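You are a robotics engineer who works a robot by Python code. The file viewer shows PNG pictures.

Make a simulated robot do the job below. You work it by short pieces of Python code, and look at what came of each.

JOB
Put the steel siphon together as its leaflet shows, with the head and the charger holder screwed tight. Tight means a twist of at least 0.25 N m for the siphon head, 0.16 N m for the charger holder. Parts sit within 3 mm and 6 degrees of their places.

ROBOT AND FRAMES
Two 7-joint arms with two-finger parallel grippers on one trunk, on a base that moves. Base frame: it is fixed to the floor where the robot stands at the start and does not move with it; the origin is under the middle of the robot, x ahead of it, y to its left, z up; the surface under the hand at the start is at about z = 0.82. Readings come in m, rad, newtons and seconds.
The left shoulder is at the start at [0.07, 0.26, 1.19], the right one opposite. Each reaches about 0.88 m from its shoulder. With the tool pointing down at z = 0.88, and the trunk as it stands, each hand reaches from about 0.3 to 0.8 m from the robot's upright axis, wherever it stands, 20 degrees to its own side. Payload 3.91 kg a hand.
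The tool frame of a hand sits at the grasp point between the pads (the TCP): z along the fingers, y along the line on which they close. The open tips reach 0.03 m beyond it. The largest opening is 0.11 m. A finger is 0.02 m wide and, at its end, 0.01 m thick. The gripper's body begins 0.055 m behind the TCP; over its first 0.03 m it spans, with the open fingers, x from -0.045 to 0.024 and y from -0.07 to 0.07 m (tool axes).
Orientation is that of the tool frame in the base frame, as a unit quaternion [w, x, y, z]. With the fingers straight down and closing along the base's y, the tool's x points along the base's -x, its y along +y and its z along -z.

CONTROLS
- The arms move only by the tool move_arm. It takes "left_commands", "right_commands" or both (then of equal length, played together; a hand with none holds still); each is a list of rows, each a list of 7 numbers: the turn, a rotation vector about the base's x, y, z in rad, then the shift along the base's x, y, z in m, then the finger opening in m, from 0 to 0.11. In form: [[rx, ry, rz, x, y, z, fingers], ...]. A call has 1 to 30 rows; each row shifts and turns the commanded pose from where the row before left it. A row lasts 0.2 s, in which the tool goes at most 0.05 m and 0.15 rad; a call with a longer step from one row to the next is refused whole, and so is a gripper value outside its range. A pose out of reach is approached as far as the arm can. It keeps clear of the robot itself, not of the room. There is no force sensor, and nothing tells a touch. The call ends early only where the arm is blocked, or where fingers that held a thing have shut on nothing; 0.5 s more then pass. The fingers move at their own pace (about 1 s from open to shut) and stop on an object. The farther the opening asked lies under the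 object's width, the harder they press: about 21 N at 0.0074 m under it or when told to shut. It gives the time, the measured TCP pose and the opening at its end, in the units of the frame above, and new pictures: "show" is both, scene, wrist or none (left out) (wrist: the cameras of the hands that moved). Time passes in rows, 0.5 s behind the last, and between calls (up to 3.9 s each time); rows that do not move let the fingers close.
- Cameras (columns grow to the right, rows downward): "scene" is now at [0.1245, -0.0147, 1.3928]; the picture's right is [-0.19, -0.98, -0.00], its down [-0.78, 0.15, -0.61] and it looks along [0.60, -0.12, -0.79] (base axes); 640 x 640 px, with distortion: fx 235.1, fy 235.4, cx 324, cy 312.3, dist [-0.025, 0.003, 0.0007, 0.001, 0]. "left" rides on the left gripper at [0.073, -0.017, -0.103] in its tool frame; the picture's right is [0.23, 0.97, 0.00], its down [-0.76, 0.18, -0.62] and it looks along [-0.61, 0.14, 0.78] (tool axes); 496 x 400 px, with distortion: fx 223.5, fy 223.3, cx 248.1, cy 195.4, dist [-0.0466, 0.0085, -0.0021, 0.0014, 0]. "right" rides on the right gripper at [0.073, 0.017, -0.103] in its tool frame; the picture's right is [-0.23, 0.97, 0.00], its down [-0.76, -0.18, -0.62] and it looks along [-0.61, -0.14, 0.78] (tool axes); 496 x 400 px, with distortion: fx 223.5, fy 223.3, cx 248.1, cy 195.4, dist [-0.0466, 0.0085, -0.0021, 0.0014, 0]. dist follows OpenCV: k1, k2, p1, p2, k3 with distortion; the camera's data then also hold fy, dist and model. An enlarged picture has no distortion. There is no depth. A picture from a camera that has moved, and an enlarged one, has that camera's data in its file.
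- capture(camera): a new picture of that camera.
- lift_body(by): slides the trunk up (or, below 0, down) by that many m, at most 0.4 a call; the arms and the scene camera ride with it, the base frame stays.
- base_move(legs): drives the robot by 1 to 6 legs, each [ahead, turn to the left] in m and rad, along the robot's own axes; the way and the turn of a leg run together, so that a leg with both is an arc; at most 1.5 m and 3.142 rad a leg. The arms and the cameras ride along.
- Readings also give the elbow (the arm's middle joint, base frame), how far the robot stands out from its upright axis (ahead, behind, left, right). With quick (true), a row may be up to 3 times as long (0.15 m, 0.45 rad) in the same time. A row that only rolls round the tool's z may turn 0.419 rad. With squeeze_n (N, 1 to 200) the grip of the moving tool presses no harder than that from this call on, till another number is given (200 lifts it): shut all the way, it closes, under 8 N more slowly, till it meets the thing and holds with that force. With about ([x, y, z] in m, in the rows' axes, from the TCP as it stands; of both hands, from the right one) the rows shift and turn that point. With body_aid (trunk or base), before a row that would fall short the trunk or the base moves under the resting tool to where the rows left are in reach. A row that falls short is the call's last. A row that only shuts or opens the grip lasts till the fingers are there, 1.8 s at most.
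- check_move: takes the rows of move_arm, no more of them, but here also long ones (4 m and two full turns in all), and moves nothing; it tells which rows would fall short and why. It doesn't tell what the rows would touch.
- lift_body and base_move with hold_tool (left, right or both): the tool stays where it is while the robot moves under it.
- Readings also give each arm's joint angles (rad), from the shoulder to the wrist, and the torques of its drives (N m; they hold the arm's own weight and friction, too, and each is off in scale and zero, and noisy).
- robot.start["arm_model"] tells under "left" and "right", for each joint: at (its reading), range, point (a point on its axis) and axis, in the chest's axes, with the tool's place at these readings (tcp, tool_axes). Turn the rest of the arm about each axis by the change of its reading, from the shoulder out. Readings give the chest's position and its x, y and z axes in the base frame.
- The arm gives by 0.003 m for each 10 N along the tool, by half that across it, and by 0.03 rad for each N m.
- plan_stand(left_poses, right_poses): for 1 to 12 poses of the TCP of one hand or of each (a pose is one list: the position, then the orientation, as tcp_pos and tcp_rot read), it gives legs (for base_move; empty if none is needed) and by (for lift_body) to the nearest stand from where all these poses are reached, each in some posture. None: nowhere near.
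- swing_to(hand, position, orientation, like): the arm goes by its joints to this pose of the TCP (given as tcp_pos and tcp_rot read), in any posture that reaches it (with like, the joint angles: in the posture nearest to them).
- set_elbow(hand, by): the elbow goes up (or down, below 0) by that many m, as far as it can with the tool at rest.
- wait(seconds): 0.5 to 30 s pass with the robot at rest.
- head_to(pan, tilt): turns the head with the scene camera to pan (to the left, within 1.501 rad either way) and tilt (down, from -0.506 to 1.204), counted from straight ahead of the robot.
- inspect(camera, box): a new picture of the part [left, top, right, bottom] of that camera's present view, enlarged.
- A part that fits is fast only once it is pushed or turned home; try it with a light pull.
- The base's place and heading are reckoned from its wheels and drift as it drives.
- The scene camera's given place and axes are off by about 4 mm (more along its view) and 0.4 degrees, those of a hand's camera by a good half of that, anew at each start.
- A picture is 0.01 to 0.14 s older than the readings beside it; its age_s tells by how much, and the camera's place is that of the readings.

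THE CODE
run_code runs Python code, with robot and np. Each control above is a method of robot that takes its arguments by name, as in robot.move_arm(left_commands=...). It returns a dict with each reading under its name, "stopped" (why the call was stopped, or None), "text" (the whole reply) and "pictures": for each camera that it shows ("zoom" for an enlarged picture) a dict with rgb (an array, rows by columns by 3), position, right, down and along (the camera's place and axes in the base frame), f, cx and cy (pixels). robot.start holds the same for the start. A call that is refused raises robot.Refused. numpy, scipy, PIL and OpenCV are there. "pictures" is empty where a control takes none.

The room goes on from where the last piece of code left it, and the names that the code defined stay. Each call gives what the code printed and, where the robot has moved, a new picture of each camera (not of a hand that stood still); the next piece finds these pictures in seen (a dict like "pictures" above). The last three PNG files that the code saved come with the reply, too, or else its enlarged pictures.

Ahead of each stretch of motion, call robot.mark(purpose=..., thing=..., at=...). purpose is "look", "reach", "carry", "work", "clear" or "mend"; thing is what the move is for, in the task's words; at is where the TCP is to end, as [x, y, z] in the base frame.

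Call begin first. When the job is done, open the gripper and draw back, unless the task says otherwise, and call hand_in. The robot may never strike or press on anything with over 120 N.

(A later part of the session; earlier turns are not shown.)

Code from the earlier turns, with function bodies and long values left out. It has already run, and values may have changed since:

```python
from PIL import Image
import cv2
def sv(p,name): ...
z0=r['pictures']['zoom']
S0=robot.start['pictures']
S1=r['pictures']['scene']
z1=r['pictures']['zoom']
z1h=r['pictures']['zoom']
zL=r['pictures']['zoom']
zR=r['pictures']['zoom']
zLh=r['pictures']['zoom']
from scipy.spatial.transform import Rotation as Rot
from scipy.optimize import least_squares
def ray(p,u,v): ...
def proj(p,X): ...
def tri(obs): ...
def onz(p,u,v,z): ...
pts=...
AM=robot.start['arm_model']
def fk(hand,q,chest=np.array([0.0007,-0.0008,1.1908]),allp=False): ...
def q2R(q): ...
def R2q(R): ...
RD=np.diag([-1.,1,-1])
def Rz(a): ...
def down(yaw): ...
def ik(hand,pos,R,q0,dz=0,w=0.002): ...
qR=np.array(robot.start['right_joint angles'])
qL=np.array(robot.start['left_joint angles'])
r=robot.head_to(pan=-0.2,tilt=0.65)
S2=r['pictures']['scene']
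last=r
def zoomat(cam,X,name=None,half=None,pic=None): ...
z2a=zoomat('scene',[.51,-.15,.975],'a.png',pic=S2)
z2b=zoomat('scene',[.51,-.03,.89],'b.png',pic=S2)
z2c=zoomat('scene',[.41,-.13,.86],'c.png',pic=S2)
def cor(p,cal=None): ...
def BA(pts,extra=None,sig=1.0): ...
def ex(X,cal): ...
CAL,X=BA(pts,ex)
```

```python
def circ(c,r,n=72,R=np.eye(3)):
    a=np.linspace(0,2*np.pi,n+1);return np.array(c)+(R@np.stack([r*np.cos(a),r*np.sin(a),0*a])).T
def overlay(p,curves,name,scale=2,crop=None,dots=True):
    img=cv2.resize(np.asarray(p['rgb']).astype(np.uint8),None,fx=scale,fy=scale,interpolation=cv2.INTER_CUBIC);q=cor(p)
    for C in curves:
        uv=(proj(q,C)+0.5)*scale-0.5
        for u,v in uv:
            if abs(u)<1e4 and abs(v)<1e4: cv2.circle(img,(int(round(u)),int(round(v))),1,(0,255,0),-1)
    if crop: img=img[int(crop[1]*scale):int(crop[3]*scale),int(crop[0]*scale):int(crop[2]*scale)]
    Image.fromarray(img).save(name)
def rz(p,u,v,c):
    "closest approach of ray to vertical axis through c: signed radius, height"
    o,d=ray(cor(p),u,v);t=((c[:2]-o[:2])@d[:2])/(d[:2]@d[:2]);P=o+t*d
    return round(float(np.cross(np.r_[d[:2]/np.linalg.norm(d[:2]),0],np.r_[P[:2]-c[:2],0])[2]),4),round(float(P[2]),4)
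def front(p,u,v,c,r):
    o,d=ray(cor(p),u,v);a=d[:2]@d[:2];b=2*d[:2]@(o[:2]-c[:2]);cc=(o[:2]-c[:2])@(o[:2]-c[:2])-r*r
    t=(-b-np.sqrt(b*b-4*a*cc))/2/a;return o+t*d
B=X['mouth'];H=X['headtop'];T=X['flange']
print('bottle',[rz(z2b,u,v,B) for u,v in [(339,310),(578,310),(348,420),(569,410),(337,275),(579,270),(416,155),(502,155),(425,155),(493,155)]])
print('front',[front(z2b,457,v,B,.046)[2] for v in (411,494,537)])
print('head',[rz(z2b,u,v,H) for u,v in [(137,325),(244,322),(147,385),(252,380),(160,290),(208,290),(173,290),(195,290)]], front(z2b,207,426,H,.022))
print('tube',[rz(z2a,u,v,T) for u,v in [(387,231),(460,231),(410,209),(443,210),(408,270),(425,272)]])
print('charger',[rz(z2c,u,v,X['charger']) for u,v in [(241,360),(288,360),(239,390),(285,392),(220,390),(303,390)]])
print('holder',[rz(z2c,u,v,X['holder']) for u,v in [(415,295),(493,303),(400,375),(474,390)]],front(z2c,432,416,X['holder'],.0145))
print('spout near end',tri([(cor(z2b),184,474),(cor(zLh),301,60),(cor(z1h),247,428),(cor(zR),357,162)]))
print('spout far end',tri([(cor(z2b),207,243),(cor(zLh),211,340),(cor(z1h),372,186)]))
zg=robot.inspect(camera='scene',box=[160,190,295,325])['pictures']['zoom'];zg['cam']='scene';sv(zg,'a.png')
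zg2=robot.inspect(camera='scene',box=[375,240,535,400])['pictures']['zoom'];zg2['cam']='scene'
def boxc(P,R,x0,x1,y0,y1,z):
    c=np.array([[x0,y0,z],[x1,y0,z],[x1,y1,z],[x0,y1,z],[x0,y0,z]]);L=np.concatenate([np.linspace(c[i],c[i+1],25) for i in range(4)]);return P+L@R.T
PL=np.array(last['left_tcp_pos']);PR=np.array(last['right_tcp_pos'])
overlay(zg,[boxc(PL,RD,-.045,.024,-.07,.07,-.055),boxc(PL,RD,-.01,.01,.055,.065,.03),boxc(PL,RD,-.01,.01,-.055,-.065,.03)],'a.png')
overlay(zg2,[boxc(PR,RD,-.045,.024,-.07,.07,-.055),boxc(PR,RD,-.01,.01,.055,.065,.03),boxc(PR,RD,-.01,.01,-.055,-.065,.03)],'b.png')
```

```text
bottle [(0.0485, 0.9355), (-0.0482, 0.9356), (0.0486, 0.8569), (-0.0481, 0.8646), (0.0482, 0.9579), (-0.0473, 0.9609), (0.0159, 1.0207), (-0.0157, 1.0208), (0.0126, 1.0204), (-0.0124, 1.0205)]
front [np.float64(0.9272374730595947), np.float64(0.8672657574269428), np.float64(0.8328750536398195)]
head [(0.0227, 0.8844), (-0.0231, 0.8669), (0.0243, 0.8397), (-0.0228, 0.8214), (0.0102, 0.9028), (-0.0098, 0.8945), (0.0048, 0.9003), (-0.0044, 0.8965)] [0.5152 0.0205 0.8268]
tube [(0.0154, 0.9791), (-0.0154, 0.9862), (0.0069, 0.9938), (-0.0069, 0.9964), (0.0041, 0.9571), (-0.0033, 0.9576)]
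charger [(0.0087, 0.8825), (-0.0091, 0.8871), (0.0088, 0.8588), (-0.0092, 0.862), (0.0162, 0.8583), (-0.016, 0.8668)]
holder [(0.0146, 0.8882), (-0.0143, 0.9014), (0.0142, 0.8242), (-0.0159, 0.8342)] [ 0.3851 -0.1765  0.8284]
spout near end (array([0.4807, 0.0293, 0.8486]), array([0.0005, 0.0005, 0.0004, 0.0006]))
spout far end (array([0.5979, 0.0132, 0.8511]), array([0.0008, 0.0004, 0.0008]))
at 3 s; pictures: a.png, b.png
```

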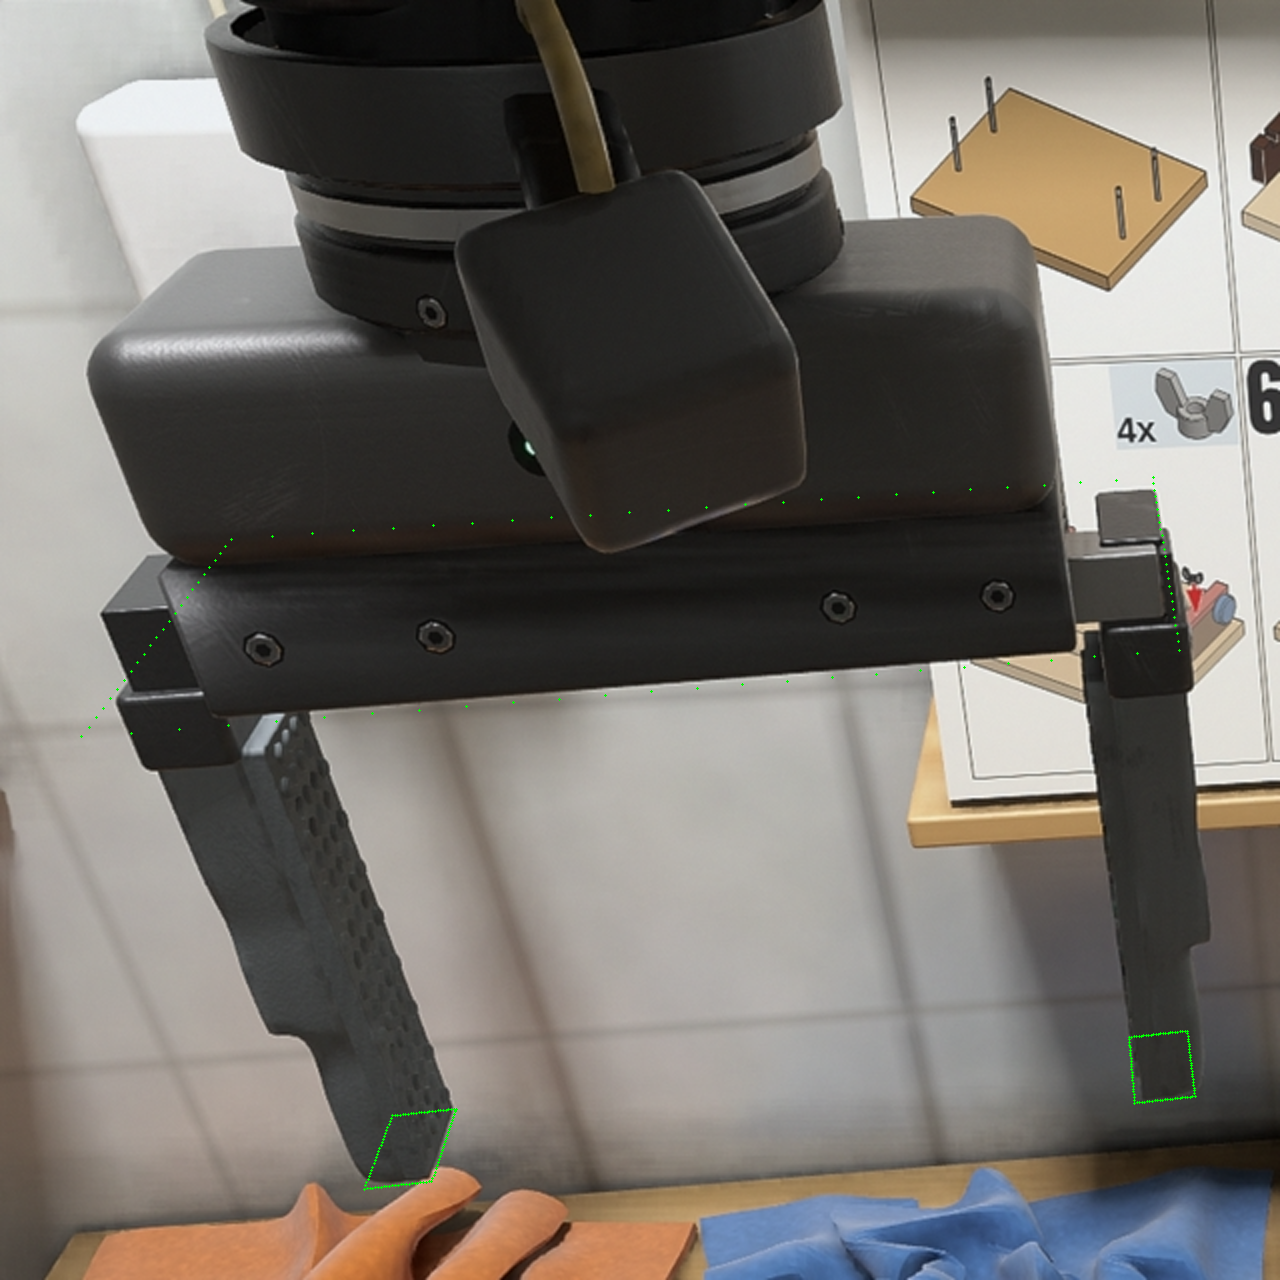

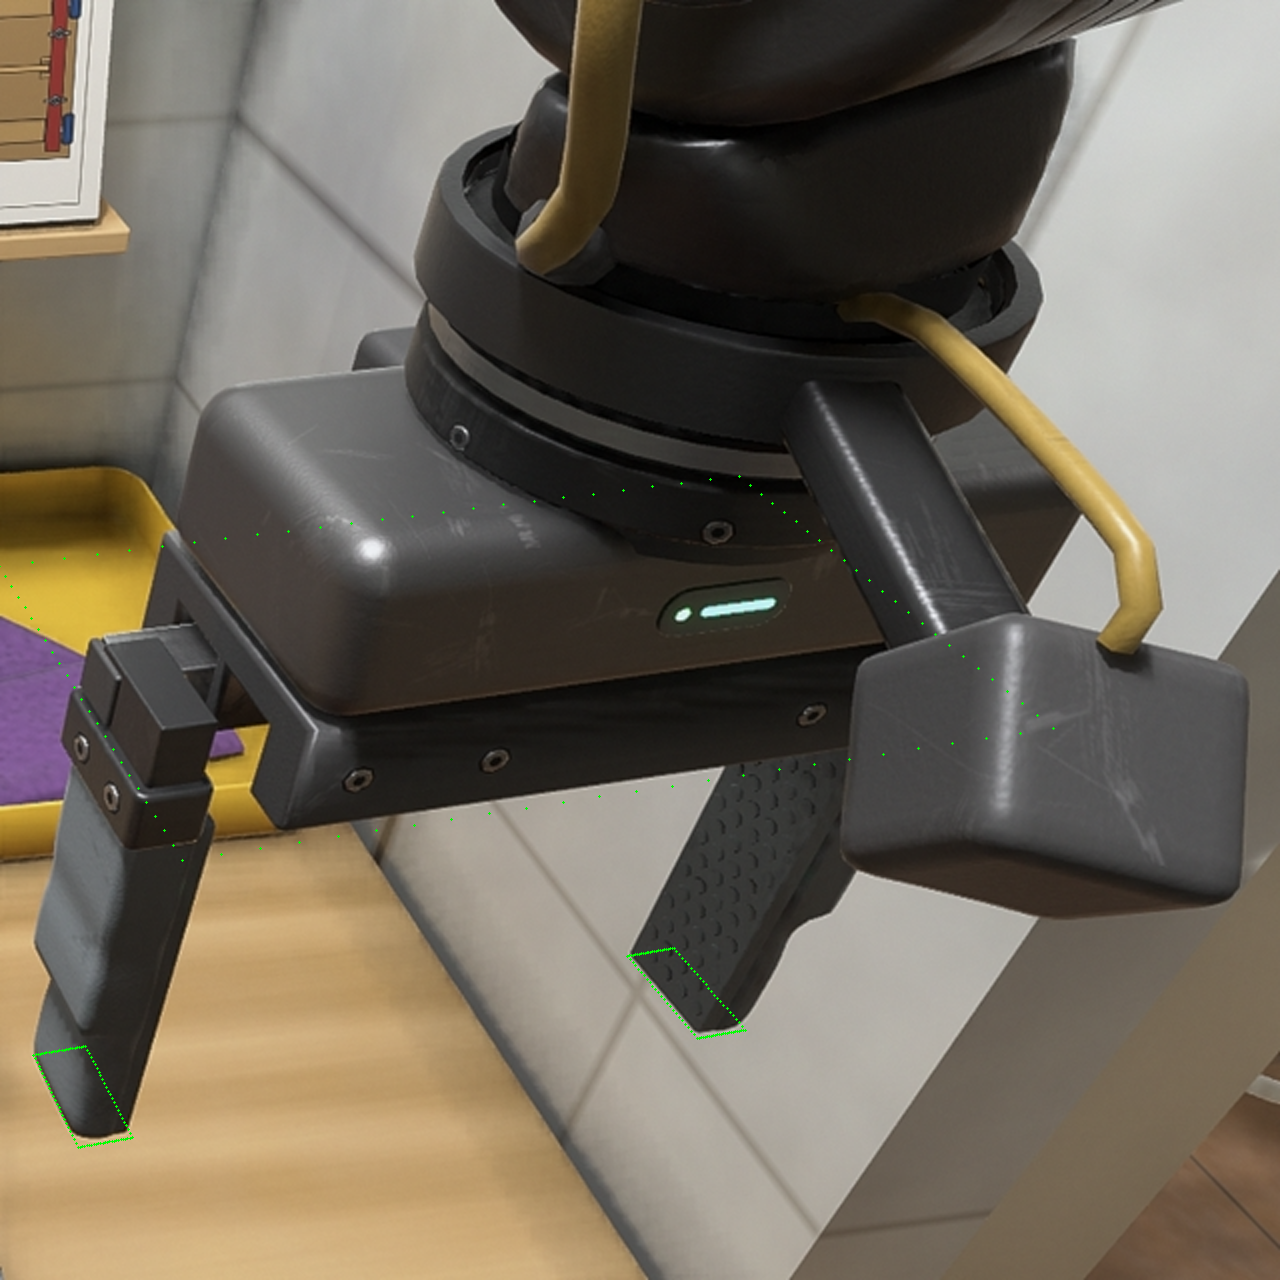

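```python
def side(az,pitch,camup):
    z=np.array([np.cos(az)*np.cos(pitch),np.sin(az)*np.cos(pitch),-np.sin(pitch)]);up=np.array([0,0,1.])-z*z[2];up/=np.linalg.norm(up)
    x=up if camup else -up;return np.stack([x,np.cross(z,x),z],1)
rng=np.random.default_rng(0);rgL=np.array(AM['left']['range'])
for camup in (0,1):
  for az in (-65,-80):
    Rg=side(np.radians(az),np.radians(20),camup);Pg=np.array([B[0],B[1],.91])-0.011*Rg[:,2]
    q=qL.copy();rv=Rot.from_matrix(Rg@RD.T).as_rotvec()
    for s in np.linspace(0,1,21)[1:]:
        q,e,el=ik('left',PL+(Pg-PL)*s,Rot.from_rotvec(rv*s).as_matrix()@RD,q)
    print(camup,az,'path',q,round(e,4),el,np.linalg.norm(rv))
    q,e,el=ik('left',Pg,Rg,np.array([.7,.4,-.8,1.5,0,0,0]));print('   nat',q,round(e,4),el)
    print('   ',robot.check_move(left_commands=[list(rv)+list(Pg-0.15*Rg[:,2]+[0,0,.04]-PL)+[.11],[0,0,0]+list(0.15*Rg[:,2]-[0,0,.04])+[.11]])['text'])
for yaw in (-.8,-1.2,-1.57):
  print(yaw,robot.check_move(right_commands=[[0,0,yaw,.223,-.004,-.10,.04],[0,0,0,0,0,-.06,.04],[0,0,0,0,0,.22,.04],[0,0,0,-.067,.119,0,.04],[0,0,0,0,0,-.18,.04]])['text'])
```

```text
0 -65 path [ 0.8647  0.4143 -1.3361  1.9736 -0.2732 -0.5275  1.0497] 0.0 [0.348  0.3842 0.9638] 1.6162207647333342
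   nat [ 0.6474  0.3324 -1.0026  1.9655 -0.5313 -0.5568  0.9335] 0.0 [0.3047 0.3582 0.9089]
    left hand would fall short: row 1, 2 (row 1: joint 5, 7 at its end (1 is at the shoulder); short by 0.228 m and 1.606 rad; another posture of the arm reaches the last pose; with body_aid the robot looks for a place from which the rows are in reach)
0 -80 path [ 1.0004  0.4359 -1.4046  1.8467 -0.3715 -0.1585  1.0767] 0.0 [0.3729 0.3915 1.0031] 1.7848985668787616
   nat [ 0.7777  0.3613 -1.034   1.8295 -0.6786 -0.2111  0.9479] 0.0 [0.3368 0.3683 0.9431]
    left hand would fall short: row 1 (row 1: joint 5, 7 at its end (1 is at the shoulder); short by 0.225 m and 1.763 rad; another posture of the arm reaches the last pose; with body_aid the robot looks for a place from which the rows are in reach)
1 -65 path [ 1.0192 -0.1646 -0.0767  0.0349 -1.279  -0.0522  2.7426] 0.1914 [0.4043 0.1952 1.0219] 2.2301056018713457
   nat [ 0.9488  0.4268 -1.4603  1.9754 -0.1809 -0.5219 -2.0503] 0.0001 [0.3628 0.388  0.9856]
    left hand would fall short: row 1, 2 (row 1: joint 5, 7 at its end (1 is at the shoulder); short by 0.229 m and 2.217 rad; another posture of the arm reaches the last pose; with body_aid the robot looks for a place from which the rows are in reach)
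1 -80 path [ 1.0962 -0.1579 -0.1896  0.0349 -1.4329 -0.0818  2.8044] 0.1445 [0.416  0.1942 1.0477] 2.0325397212733245
   nat [ 1.0622  0.4424 -1.5037  1.8499 -0.2912 -0.1503 -2.031 ] 0.0 [0.3818 0.3935 1.0198]
    left hand would fall short: row 1, 2 (row 1: joint 5, 7 at its end (1 is at the shoulder); short by 0.227 m and 2.025 rad; another posture of the arm reaches the last pose; with body_aid the robot looks for a place from which the rows are in reach)
-0.8 every row is in reach
-1.2 every row is in reach
-1.57 every row is in reach
at 3 s; pictures: scene
```

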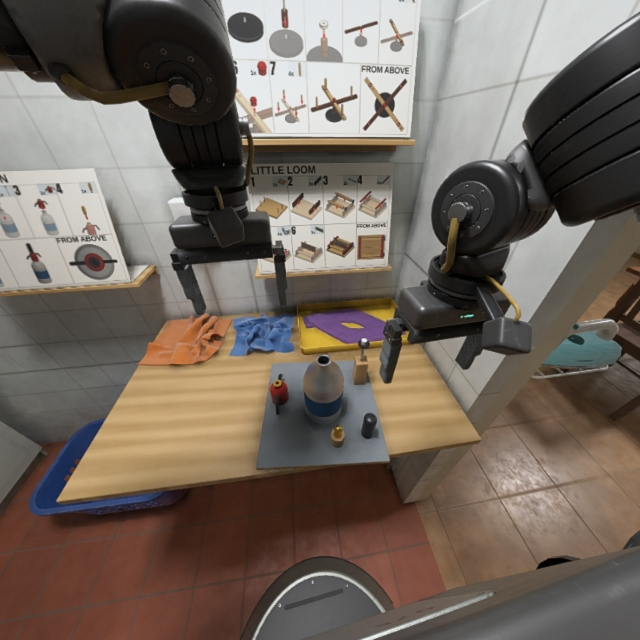

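```python
RG=side(np.radians(-80),np.radians(20),0);PW=np.array([.44,.165,.99])
def seg(P0,R0,P1,R1,w): return list(Rot.from_matrix(R1@R0.T).as_rotvec())+list(np.array(P1)-P0)+[w]
for yaw,dp in [(-.6,[0,.03,-.08]),(-.8,[.02,.06,-.12]),(-.5,[0.02,.06,-.12]),(-.4,[0.0,.02,-.05]),(-1.0,[0.0,.08,-.15])]:
    Pv=PL+dp;Rv=down(yaw)
    print(yaw,dp,robot.check_move(left_commands=[seg(PL,RD,Pv,Rv,.11),seg(Pv,Rv,PW,RG,.11),seg(PW,RG,[.482,-.08,.915],RG,.11)])['text'])
print(ik('left',PW,RG,np.array([1.0004,0.4359,-1.4046,1.8467,-0.3715,-0.1585,1.0767])))
```

```text
-0.6 [0, 0.03, -0.08] every row is in reach
-0.8 [0.02, 0.06, -0.12] every row is in reach
-0.5 [0.02, 0.06, -0.12] every row is in reach
-0.4 [0.0, 0.02, -0.05] every row is in reach
-1.0 [0.0, 0.08, -0.15] every row is in reach
(array([ 1.061 ,  1.1339, -1.3097,  2.1932, -0.4069,  0.2316,  1.1618]), np.float64(1.3018099948705477e-05), array([0.2379, 0.5896, 1.1064]))
at 3 s; pictures: scene
```

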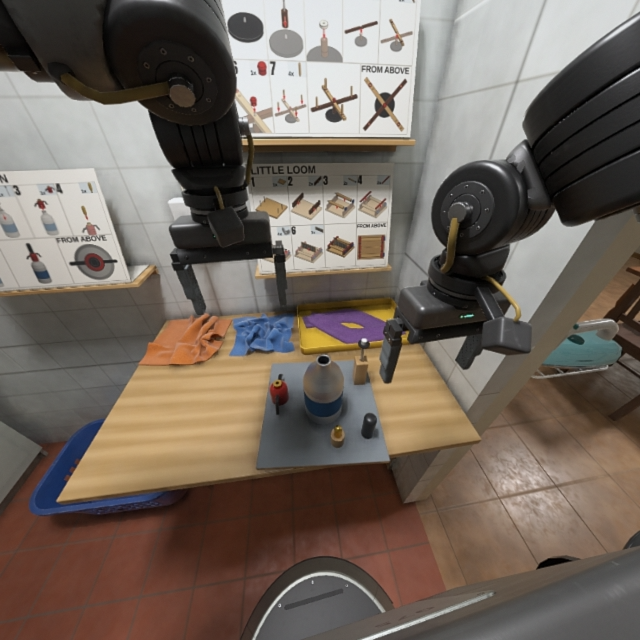

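```python
S0['scene']['cam']='scene'
print('wall foot',onz(S0['scene'],396,414,0),onz(S0['scene'],418,411,0))
def pose(h,r=None):
    r=r or last;return np.array(r[h+'_tcp_pos']),q2R(r[h+'_tcp_rot'])
def bez(Ps,Rs,s):
    Ps=[np.array(p,float) for p in Ps];Rs=list(Rs)
    while len(Ps)>1:
        Ps=[a+(b-a)*s for a,b in zip(Ps,Ps[1:])]
        Rs=[Rot.from_rotvec(s*Rot.from_matrix(b@a.T).as_rotvec()).as_matrix()@a for a,b in zip(Rs,Rs[1:])]
    return Ps[0],Rs[0]
def rows(Ps,Rs,w,n=None,vmax=.04,wmax=.13,w0=None,ease=.6):
    def mk(n):
        t=np.linspace(0,1,n+1);s=(1-ease)*t+ease*(3*t**2-2*t**3);Q=[bez(Ps,Rs,x) for x in s]
        return [seg(*Q[i],*Q[i+1],float(w if w0 is None else w0+(w-w0)*min(1,1.5*(i+1)/n))) for i in range(n)]
    if n: return mk(n)
    for n in range(1,61):
        r=np.array(mk(n))
        if np.linalg.norm(r[:,:3],axis=1).max()<=wmax and np.linalg.norm(r[:,3:6],axis=1).max()<=vmax: return r.tolist()
def mv(**k):
    global last
    for h in ('left_commands','right_commands'):
        if h in k: k[h]=np.array(k[h],float).tolist()
    last=robot.move_arm(**k)
    for h in ('left','right'):
        if h+'_commands' in k:
            P,R=pose(h);print(h,P,'rotvec vs down',Rot.from_matrix(R@RD.T).as_rotvec(),'w',last[h+'_width'],'\n  q',last[h+'_joint angles'],'tau',last[h+'_joint torques'])
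    if last['stopped']: print('STOPPED',last['stopped'])
    return last
Lr=rows([PL,PL+[0,.05,-.12],PW],[RD,down(-.9),RG],.11);n=len(Lr)
Rr=rows([PR,[.50,-.21,1.17],[T[0],T[1],1.06]],[RD,down(-.9),down(-1.0)],.045,n=n)
c=robot.check_move(left_commands=Lr,right_commands=np.array(Rr).tolist());print(n,c['text'])
if 'every row' in c['text']:
    robot.mark(purpose='reach',thing='riser tube',at=[float(T[0]),float(T[1]),1.06])
    mv(left_commands=Lr,right_commands=Rr);print(last['text'])
```

```text
wall foot [ 0.3946 -0.4806  0.    ] [ 0.3853 -0.6096  0.    ]
20 every row is in reach
left [0.4391 0.1668 0.9902] rotvec vs down [-0.8462 -1.0067 -1.2085] w 0.1098 
  q [1.464, 1.133, -1.869, 2.197, -0.145, 0.239, 1.185] tau [15.32, 0.17, 7.68, 1.69, 1.81, 0.5, 0.38]
right [ 0.5486 -0.2076  1.0609] rotvec vs down [ 0.     -0.0021 -0.9971] w 0.0443 
  q [2.166, 0.382, -2.143, 1.682, -1.183, 0.506, -2.475] tau [21.58, -2.33, 4.77, -3.28, 0.12, 0.09, -0.07]
time_s: 7.7
left_tcp_pos: [0.4391, 0.1668, 0.9902]
left_tcp_rot: [0.439, 0.527, 0.627, -0.369]
left_width: 0.1098
left_joint angles: [1.464, 1.133, -1.869, 2.197, -0.145, 0.239, 1.185]
left_joint torques: [15.32, 0.17, 7.68, 1.69, 1.81, 0.5, 0.38]
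left_elbow: [0.2571, 0.5904, 1.1644]
right_tcp_pos: [0.5486, -0.2076, 1.0609]
right_tcp_rot: [0.001, 0.478, 0.878, 0.0]
right_width: 0.0443
right_joint angles: [2.166, 0.382, -2.143, 1.682, -1.183, 0.506, -2.475]
right_joint torques: [21.58, -2.33, 4.77, -3.28, 0.12, 0.09, -0.07]
right_elbow: [0.3777, -0.3766, 1.3808]
left joints allow a turn about the tool's z of: [4.189, -1.745]
right joints allow a turn about the tool's z of: [5.411, -0.524]
trunk travel left (down, up): [-0.7, 0.24]
robot x, y, heading: [0.001, -0.0045, 0.001]
stands out: [0.61, 0.284, 0.664, 0.455]
chest position: [-0.0001, -0.0, 1.1899]
chest axes: [[1.0, 0.0, -0.0002], [0.0, 1.0, -0.0002], [0.0002, 0.0002, 1.0]]
head pan, tilt: [-0.199, 0.649]
at 8 s; pictures: scene, right, left
```

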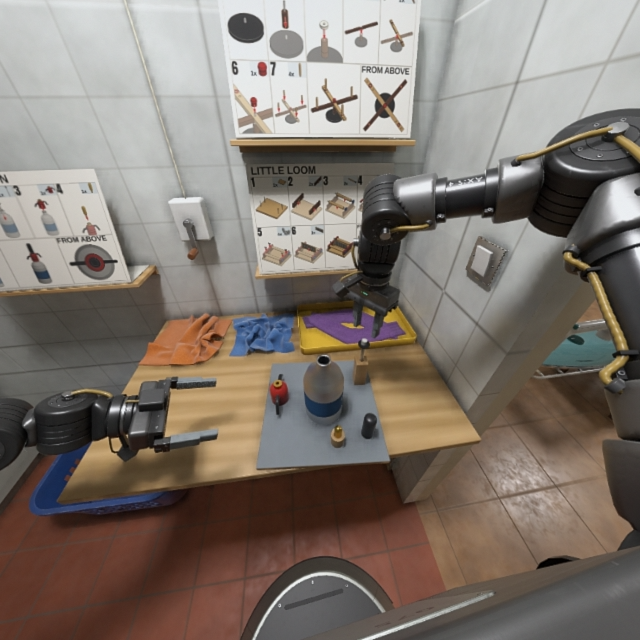

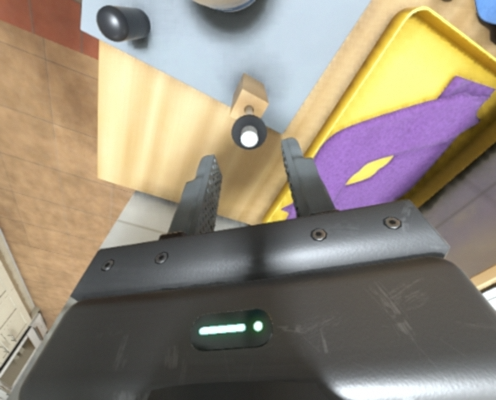

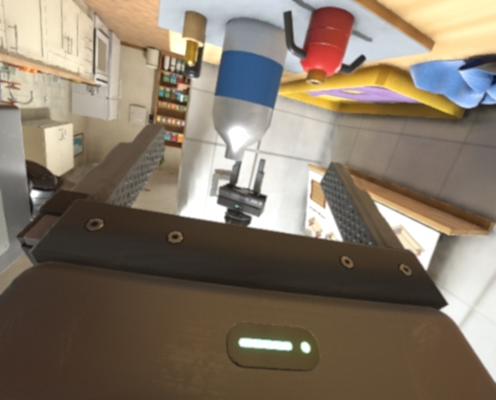

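```python
def Z(cam,X,name=None,half=None):
    z=zoomat(cam,X,name,half);z['cam']=cam
    z['PR'],z['RR']=pose('right');z['wR']=last['right_width'];return z
def tips(h,r=None):
    r=r or last;P,R=pose(h,r);w=r[h+'_width']/2
    return [boxc(P,R,-.01,.01,w,w+.01,.03)[::3],boxc(P,R,-.01,.01,-w,-w-.01,.03)[::3]]
z3r=Z('right',[T[0],T[1],1.005],half=62);z3l=Z('left',[.51,-.15,1.02]);z3s=Z('scene',[.52,-.16,1.02])
cur=[circ(X['tubetop'],.0069,24),circ(T,.0154,36),circ(B,.0158,36)]+tips('right')
overlay(z3r,cur,'a.png');overlay(z3l,cur,'b.png');overlay(z3s,cur,'c.png')
```

```text
at 8 s; pictures: a.png, b.png, c.png
```

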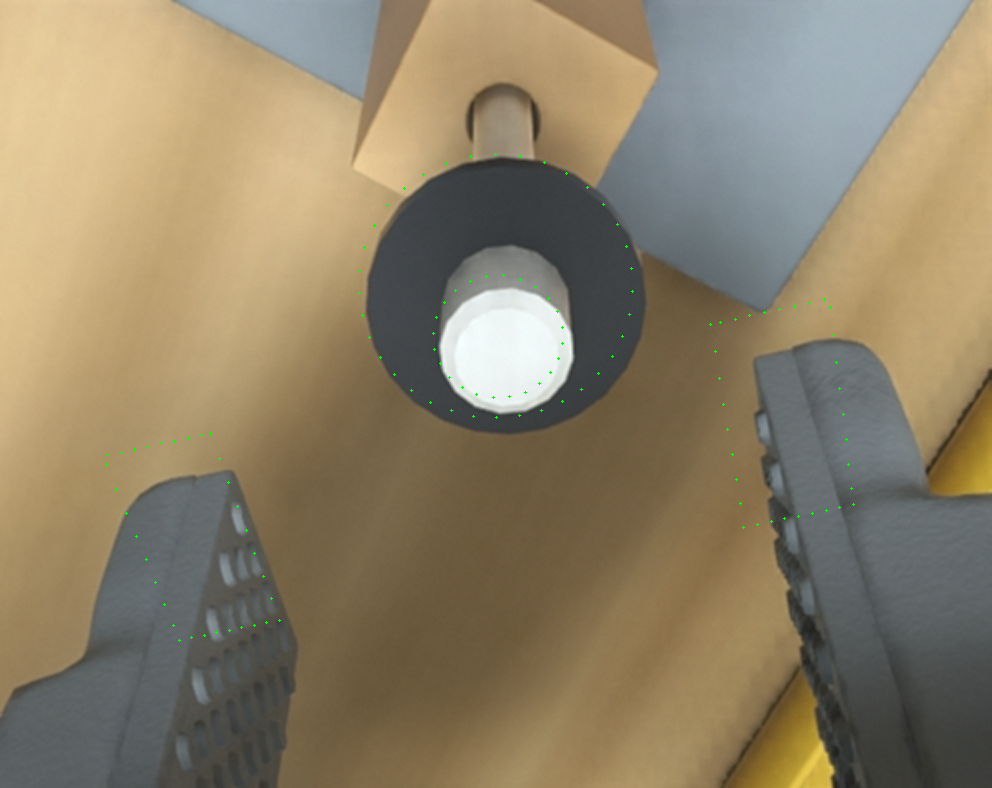

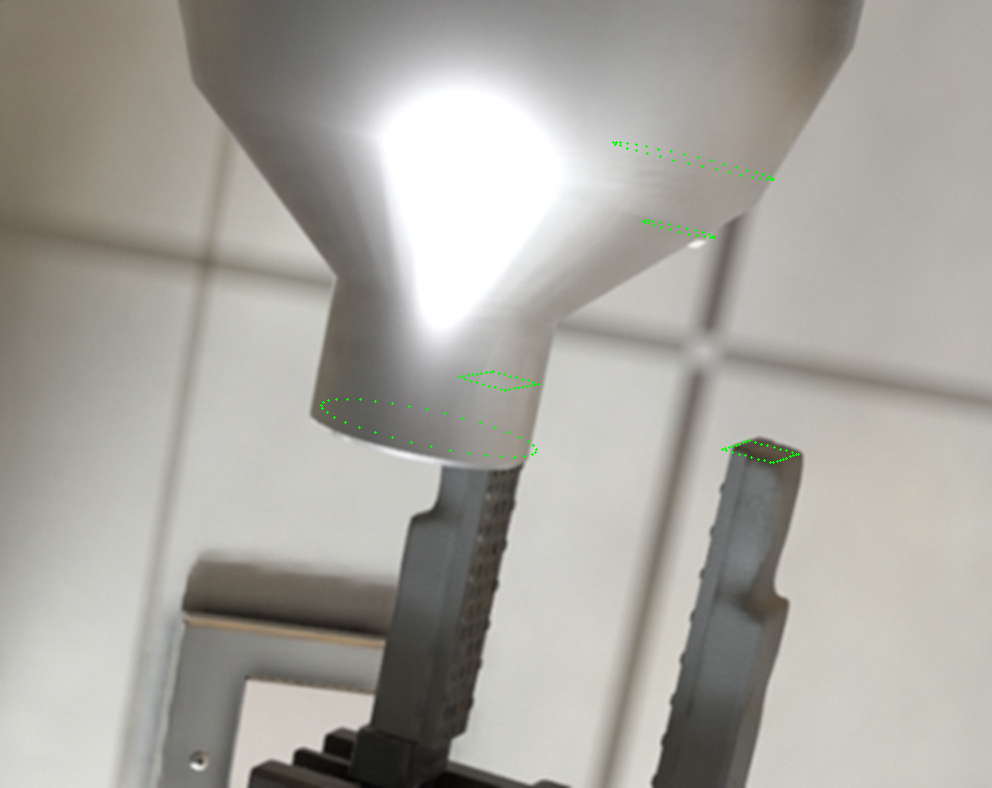

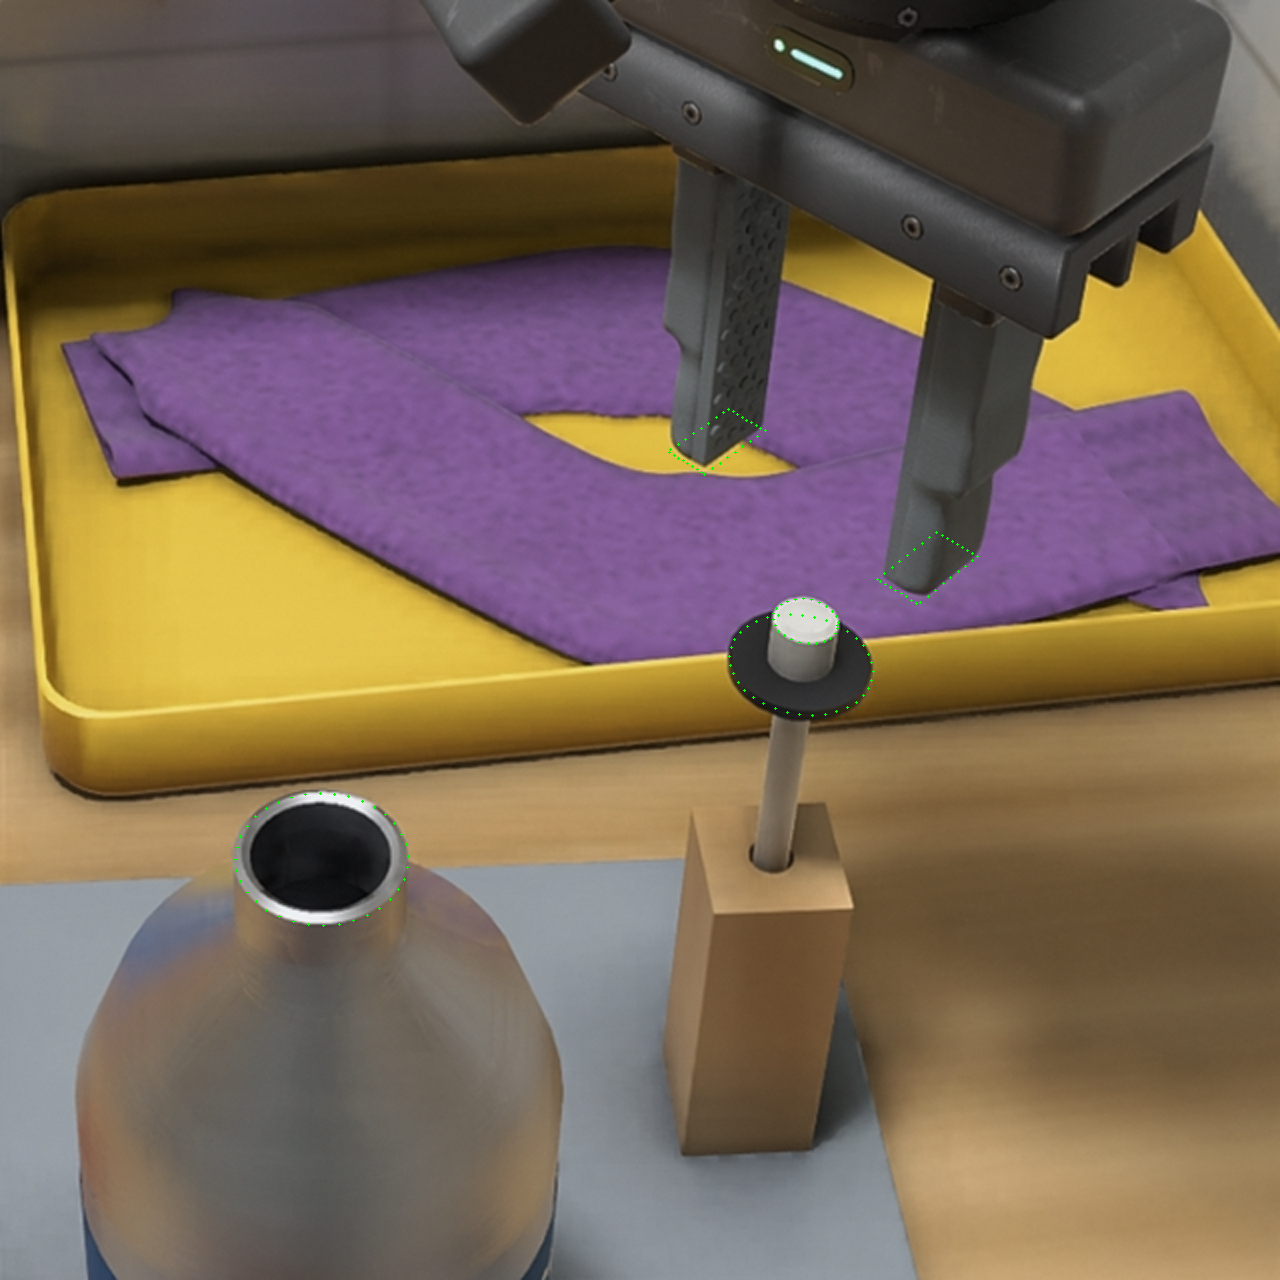

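```python
def ZB(cam,box):
    z=robot.inspect(camera=cam,box=box)['pictures']['zoom'];z['cam']=cam;return z
zs=[ZB('right',[90,225,180,297]),ZB('right',[310,192,402,266]),ZB('left',[82,188,188,274]),ZB('left',[331,230,421,302])]
def mont(zs,name,nc=2):
    a=[np.asarray(z['rgb']).astype(np.uint8) for z in zs];Image.fromarray(np.vstack([np.hstack(a[i:i+nc]) for i in range(0,len(a),nc)])).save(name)
mont(zs,'a.png')
z3h=Z('left',[H[0],H[1],.865],half=55);z3c=Z('left',[.394,-.12,.865]);z3rh=Z('right',[.398,-.182,.87]);z3lf=ZB('left',[110,100,193,167])
mont([z3h,z3c,z3rh,z3lf],'b.png');print([z['rgb'].shape for z in zs+[z3h,z3c,z3rh,z3lf]]); r3=last
```

```text
[(394, 496, 3), (394, 496, 3), (394, 496, 3), (394, 496, 3), (394, 496, 3), (394, 496, 3), (394, 496, 3), (394, 496, 3)]
at 8 s; pictures: a.png, b.png
```

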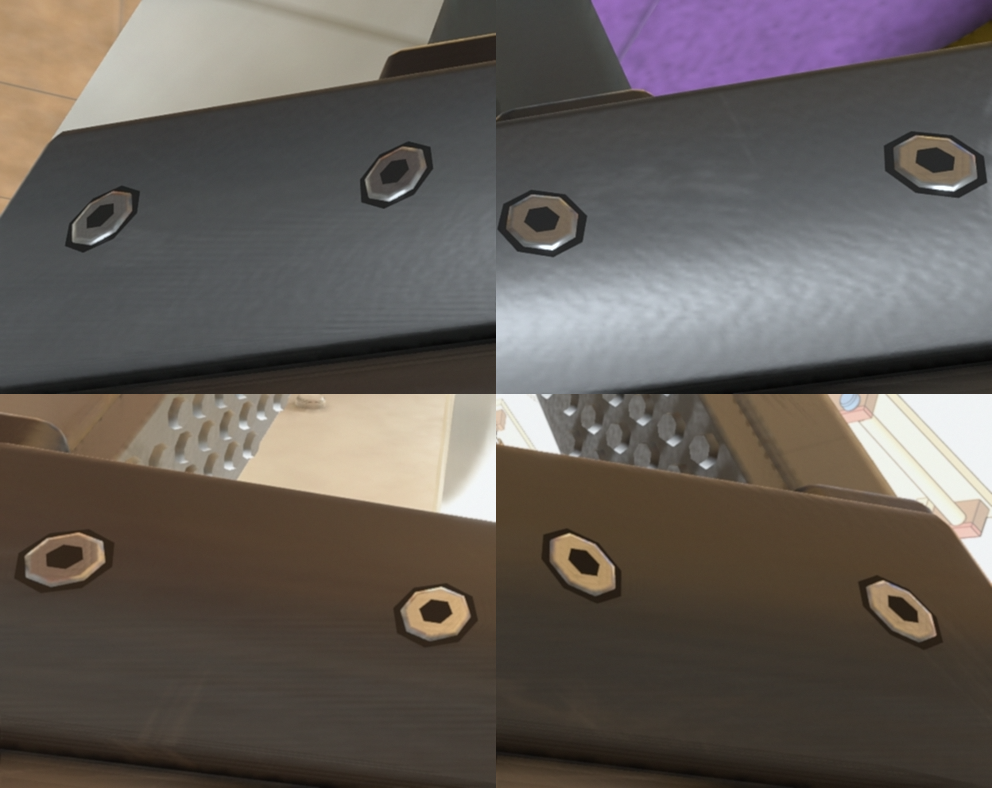

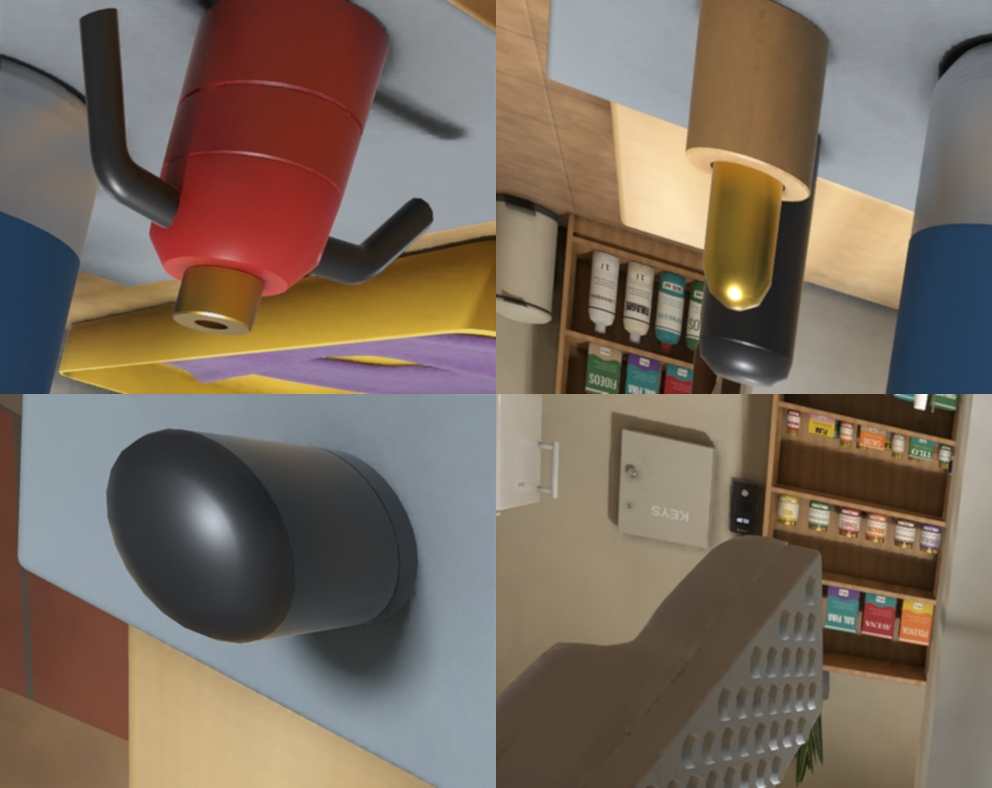

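```python
for h,p,r in [('left',zL,robot.start),('left',z3l,r3),('right',zR,robot.start),('right',z3r,r3)]:
    P,R=pose(h,r);print(h,R.T@(p['position']-P),R.T@p['right'],R.T@p['along'],'fk-',fk(h,np.array(r[h+'_joint angles']),np.array(r['chest position']))[0]-P)
print(S2['position'],z3s['position'],S2['along'],z3s['along'])
hf=lambda u,v:((u+.5)/2-.5,(v+.5)/2-.5)
pts['tubetop']+=[(z3r,*hf(506,352)),(z3s,*hf(804,620))]
pts['flange']+=[(z3r,*hf(506,296))]
pts['blockhole']+=[(z3r,*hf(503,119)),(z3s,*hf(771,858))]
pts['mat_fr']+=[(z3r,*hf(765,312))]
pts['mouth']+=[(z3l,*hf(420,438)),(z3s,*hf(320,857))]
pts['headtop']+=[(z3h,211,324)]
pts['mat_nr']+=[(z3rh,19,563-394)]
for k in ('charger','holder'): pts.pop(k)
PR3,RR3=pose('right',r3);PL3,RL3=pose('left',r3);PL0,RL0=pose('left',robot.start);PR0,RR0=pose('right',robot.start)
# tool obs: (picture,P,R,kind,args,u,v)
TO=[(zs[0],PR3,RR3,'s',-2,100,216),(zs[0],PR3,RR3,'s',-1,394,172),(zs[1],PR3,RR3,'s',1,542-496,219),(zs[1],PR3,RR3,'s',2,935-496,160),
(zs[2],PL3,RL3,'s',-2,64,557-394),(zs[2],PL3,RL3,'s',-1,436,612-394),(zs[3],PL3,RL3,'s',1,584-496,562-394),(zs[3],PL3,RL3,'s',2,903-496,609-394)]
for a,uv in zip((2,1,-1,-2),[(609,70),(691,112),(911,227),(1010,277)]): TO.append((z3s,PR3,RR3,'s',a,*hf(*uv)))
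for a,uv in zip((2,1,-1,-2),[(263,648),(435,637),(838,607),(997,596)]): TO.append((zg,PL0,RL0,'s',a,*hf(*uv)))
for a,uv in zip((2,1,-1),[(358,779),(495,760),(811,714)]): TO.append((zg2,PR0,RR0,'s',a,*hf(*uv)))
w=r3['right_width']/2
TO+=[(z3r,PR3,RR3,'t',(1,-w),*hf(233,471)),(z3r,PR3,RR3,'t',(1,w),*hf(754,358)),(z3r,PR3,RR3,'t',(-1,-w),*hf(297,648)),
(z3s,PR3,RR3,'t',(1,w),*hf(704,467)),(z3s,PR3,RR3,'t',(-1,w),*hf(764,428)),(z3s,PR3,RR3,'t',(1,-w),*hf(884,572)),(z3lf,PL3,RL3,'t',(1,-.0549),821-496,551-394),(z3lf,PL3,RL3,'t',(-1,-.0549),825-496,706-394)]
G=np.array([.021,.024,.045,-.062,.009,.0295,0.0])
def tp(kind,a,g):
    if kind=='s': return np.array([g[0],np.sign(a)*g[abs(a)],g[3]])
    return np.array([a[0]*g[4],a[1]+np.sign(a[1])*g[6],g[5]])
def BA2(verbose=True):
    names=list(pts);X0=np.array([tri([(cor(p),u,v) for p,u,v in pts[n]])[0] for n in names]);cams=['scene','left','right']
    def rs(p,cal,Xw,u,v,fl):
        d=(Xw-p['position'])@p['along'];return (proj(cor(p,cal),Xw)[0]-[u,v])/np.sqrt(1+(fl*p['f']/d)**2+(0.0007*p['f'])**2)
    def f(x):
        cal={c:x[6*i:6*i+6] for i,c in enumerate(cams)};g=x[18:25];Xs=x[25:].reshape(-1,3);res=[]
        for n,Xi in zip(names,Xs):
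            for p,u,v in pts[n]: res+=list(rs(p,cal,Xi,u,v,.0004))
        for p,P,R,k,a,u,v in TO: res+=list(rs(p,cal,P+R@tp(k,a,g),u,v,.0005 if p['cam']=='scene' else .00015))
        for c in cams: res+=list(cal[c]/((1 if c=='scene' else .6)*np.array([.003,.003,.006,.005,.005,.005])))
        res+=[(g[5]-.03)/.001,g[6]/.001]+list(ex(dict(zip(names,Xs)),cal))
        return np.array(res)
    s=least_squares(f,np.r_[np.concatenate([CAL[c] for c in cams]),G,X0.ravel()],x_scale=0.001,loss='soft_l1',f_scale=2)
    cal={c:s.x[6*i:6*i+6] for i,c in enumerate(cams)};g=s.x[18:25];Xs=dict(zip(names,s.x[25:].reshape(-1,3)))
    sd=np.sqrt(np.diag(np.linalg.inv(s.jac.T@s.jac)))[25:].reshape(-1,3)
    for n,d in zip(names,sd): print(n,Xs[n],'sd',d,[round(float(np.linalg.norm(proj(cor(p,cal),Xs[n])[0]-[u,v])),1) for p,u,v in pts[n]])
    print([round(float(np.linalg.norm(proj(cor(p,cal),P+R@tp(k,a,g))[0]-[u,v])),1) for p,P,R,k,a,u,v in TO]);print(cal,g);return cal,g,Xs
CAL,G,X2=BA2();X.update(X2)
```

```text
left [ 0.0723 -0.0159 -0.1017] [0.227  0.9739 0.0028] [-0.6067  0.1391  0.7827] fk- [-0.0002 -0.0005  0.0012]
left [ 0.0732 -0.0171 -0.1022] [0.2277 0.9736 0.0011] [-0.6075  0.1412  0.7817] fk- [-0.0007 -0.0008 -0.0006]
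right [ 0.073   0.0175 -0.1024] [-0.2275  0.9738  0.003 ] [-0.607  -0.1441  0.7814] fk- [0.0004 0.     0.0014]
right [ 0.0712  0.0181 -0.1029] [-0.2263  0.974  -0.0015] [-0.6065 -0.1397  0.7826] fk- [ 0.0014 -0.0005 -0.0013]
[ 0.1363 -0.0176  1.4144] [ 0.1363 -0.0171  1.4152] [ 0.781  -0.1579 -0.6042] [ 0.781  -0.1581 -0.6042]
mouth [ 0.4835 -0.0901  1.0207] sd [0.0005 0.0003 0.0009] [0.2, 1.5, 2.1, 3.1, 1.0, 0.4, 3.3, 0.8]
headtop [0.5365 0.0217 0.8982] sd [0.0005 0.0004 0.0006] [0.7, 1.5, 0.2, 0.6, 1.0]
tubetop [ 0.5496 -0.2087  0.9958] sd [0.0006 0.0006 0.0013] [0.1, 1.2, 0.5, 1.4, 0.6]
flange [ 0.5497 -0.2091  0.9823] sd [0.0006 0.0006 0.0013] [1.1, 1.3, 1.6, 1.3, 2.6]
mat_fl [0.6674 0.0408 0.8285] sd [0.001  0.0007 0.0012] [1.2, 1.8, 2.6, 1.6]
mat_nl [0.3717 0.0837 0.8284] sd [0.0008 0.0008 0.0012] [0.6, 0.6]
mat_nr [ 0.3275 -0.2118  0.8284] sd [0.0005 0.0005 0.0012] [1.5, 1.3, 2.1, 1.2]
mat_fr [ 0.6243 -0.2552  0.8284] sd [0.0008 0.0007 0.0012] [1.5, 0.8, 1.7]
blockhole [ 0.55   -0.209   0.9207] sd [0.0006 0.0005 0.0013] [1.6, 1.5, 1.1, 3.2, 0.6, 1.0, 0.9]
[1.8, 2.7, 1.5, 0.5, 2.9, 2.2, 0.9, 2.0, 1.3, 0.6, 0.7, 1.0, 0.2, 0.6, 0.6, 0.7, 0.8, 0.6, 1.1, 2.3, 3.4, 3.2, 0.4, 1.7, 1.5, 2.4, 2.3]
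{'scene': array([ 0.0023, -0.0035,  0.0085,  0.0021,  0.0008, -0.0026]), 'left': array([ 0.0006,  0.0021,  0.0002, -0.0007, -0.0063,  0.0007]), 'right': array([-0.0033, -0.0004, -0.0064, -0.0058,  0.0046,  0.0014])} [ 0.0229  0.0252  0.046  -0.0641  0.0094  0.0292  0.0007]
at 8 s; pictures: none, as the robot has not moved
```

```python
CO={'left':np.array([.073,-.017,-.1026]),'right':np.array([.073,.017,-.1026])}
def est(h,pr=True):
    P,R=pose(h);F,RF=fk(h,np.array(last[h+'_joint angles']),np.array(last['chest position']))
    p=robot.capture(camera=h)['pictures'][h];C=np.array(p['position'])-R@CO[h]
    E=(P+0.5*F+C)/2.5
    if pr: print('est',h,E,'| tcp',P,'fk',F,'cam',C)
    return E,R
B=X['mouth'];H=X['headtop'];T=X['tubetop']
P,R=est('right');tg=np.array([T[0],T[1],1.015])
robot.mark(purpose='reach',thing='riser tube',at=tg.tolist())
mv(right_commands=rows([P,tg],[down(-1.0)]*2,.03,vmax=.015))
P,R=est('right')
z4r=Z('right',[T[0],T[1],.995],half=62);overlay(z4r,[circ(X['tubetop'],.0069,24),circ([P[0],P[1],.996],.001,12)]+tips('right'),'a.png')
z4s=Z('scene',[.54,-.2,1.0],'b.png')
```

```text
est right [ 0.5496 -0.2081  1.0608] | tcp [ 0.5486 -0.2076  1.0609] fk [ 0.55   -0.2081  1.0596] cam [ 0.5505 -0.2085  1.0612]
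right [ 0.5518 -0.2082  1.0146] rotvec vs down [ 0.     -0.0021 -0.9989] w 0.0309 
  q [2.082, 0.389, -2.154, 1.702, -1.14, 0.415, -2.45] tau [21.72, -2.07, 4.85, -2.57, 0.12, 0.09, 0.0]
est right [ 0.5513 -0.209   1.0146] | tcp [ 0.5518 -0.2082  1.0146] fk [ 0.5508 -0.2089  1.0145] cam [ 0.551  -0.2098  1.0147]
at 9 s; pictures: scene, right, a.png, b.png
```

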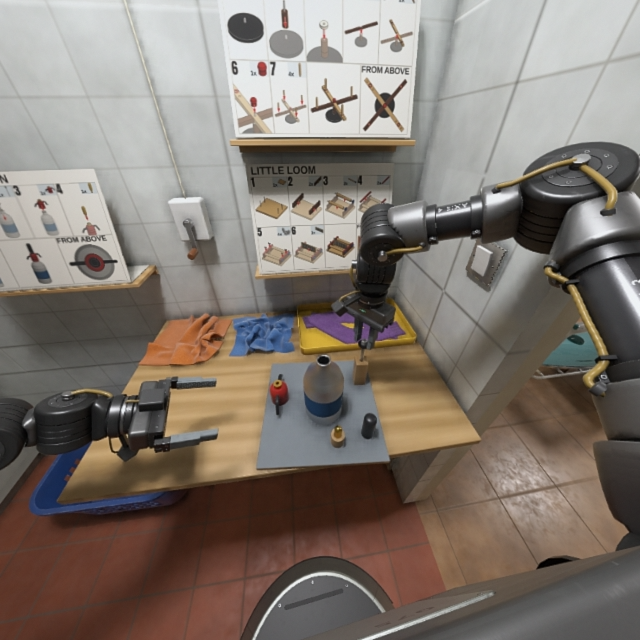

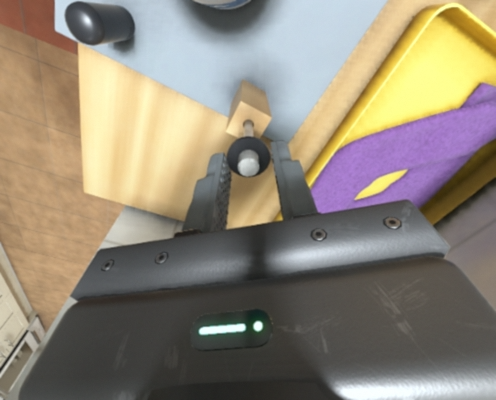

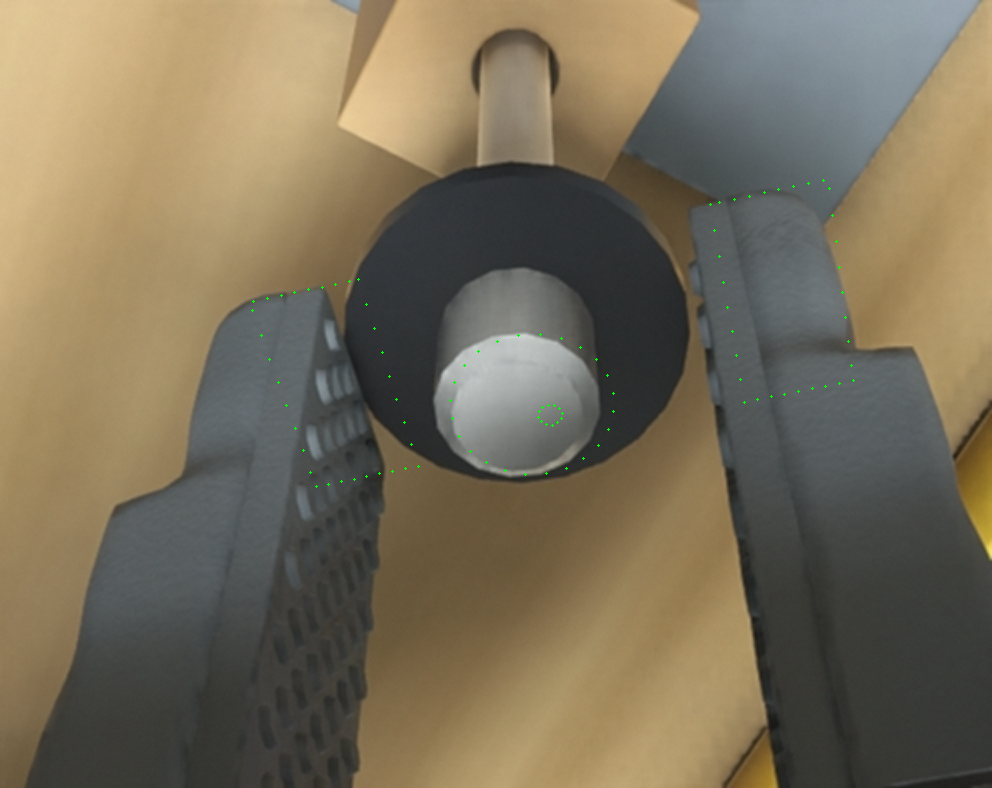

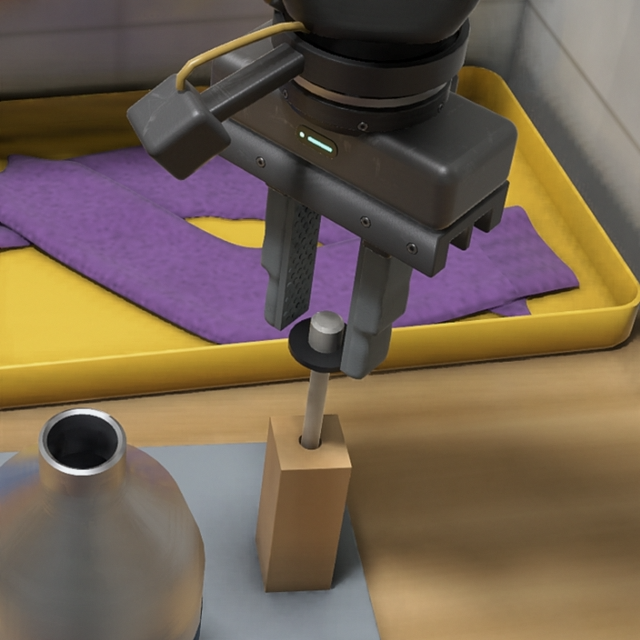

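```python
def tcam(p):
    "picture of a hand camera, placed in its own tool frame (free of reading noise)"
    ref,P,R=(z3r,PR3,RR3) if p['cam']=='right' else (z3l,PL3,RL3)
    c=cor(ref);q=dict(p);q['position']=R.T@(c['position']-P)
    for k in ('right','down','along'): q[k]=R.T@c[k]
    q['cam']='none';return q
CAL['none']=np.zeros(6)
t=tcam(z4r)
for z in (.029,.031,.033): print(z,onz(t,*hf(345,322),z),onz(t,*hf(689,322),z))
print('knob top',onz(t,*hf(517,408),.0188))
robot.mark(purpose='reach',thing='riser tube',at=[.5505,-.2092,1.0152])
mv(right_commands=[[0,0,0,-.0008,-.0003,.0006,.022],[0,0,0,0,0,0,0]],squeeze_n=15)
z5r=Z('right',[T[0],T[1],.995],'a.png',half=62)
if 0.009<last['right_width']<0.016:
    robot.mark(purpose='carry',thing='riser tube',at=[.5505,-.2092,1.225])
    mv(right_commands=rows([[0,0,0],[0,0,.21]],[RD]*2,0,vmax=.025,ease=.8))
    P,R=est('right');z5l=Z('left',P+[0,0,-.11],'b.png',half=80);z5s=Z('scene',P+[0,0,-.11],'c.png',half=65)
```

```text
0.029 [ 0.0056 -0.0148  0.029 ] [-0.0013  0.0147  0.029 ]
0.031 [ 0.0046 -0.0153  0.031 ] [-0.0024  0.0147  0.031 ]
0.033 [ 0.0036 -0.0157  0.033 ] [-0.0035  0.0146  0.033 ]
knob top [-0.0003 -0.0007  0.0188]
right [ 0.5511 -0.2095  1.0144] rotvec vs down [-0.0021 -0.0021 -0.9989] w 0.0128 
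  q [2.082, 0.391, -2.154, 1.703, -1.141, 0.417, -2.45] tau [22.59, -2.16, 4.96, -2.51, 0.05, 0.14, 0.0]
right [ 0.5498 -0.2085  1.2254] rotvec vs down [ 0.     -0.0021 -0.9989] w 0.0128 
  q [2.492, 0.215, -2.332, 1.422, -1.267, 0.948, -2.717] tau [19.5, -0.46, 2.63, -4.82, 0.02, 0.1, 0.02]
est right [ 0.5495 -0.2086  1.2253] | tcp [ 0.5498 -0.2085  1.2254] fk [ 0.5492 -0.2085  1.2245] cam [ 0.5493 -0.2087  1.2255]
at 13 s; pictures: scene, right, a.png, b.png, c.png
```

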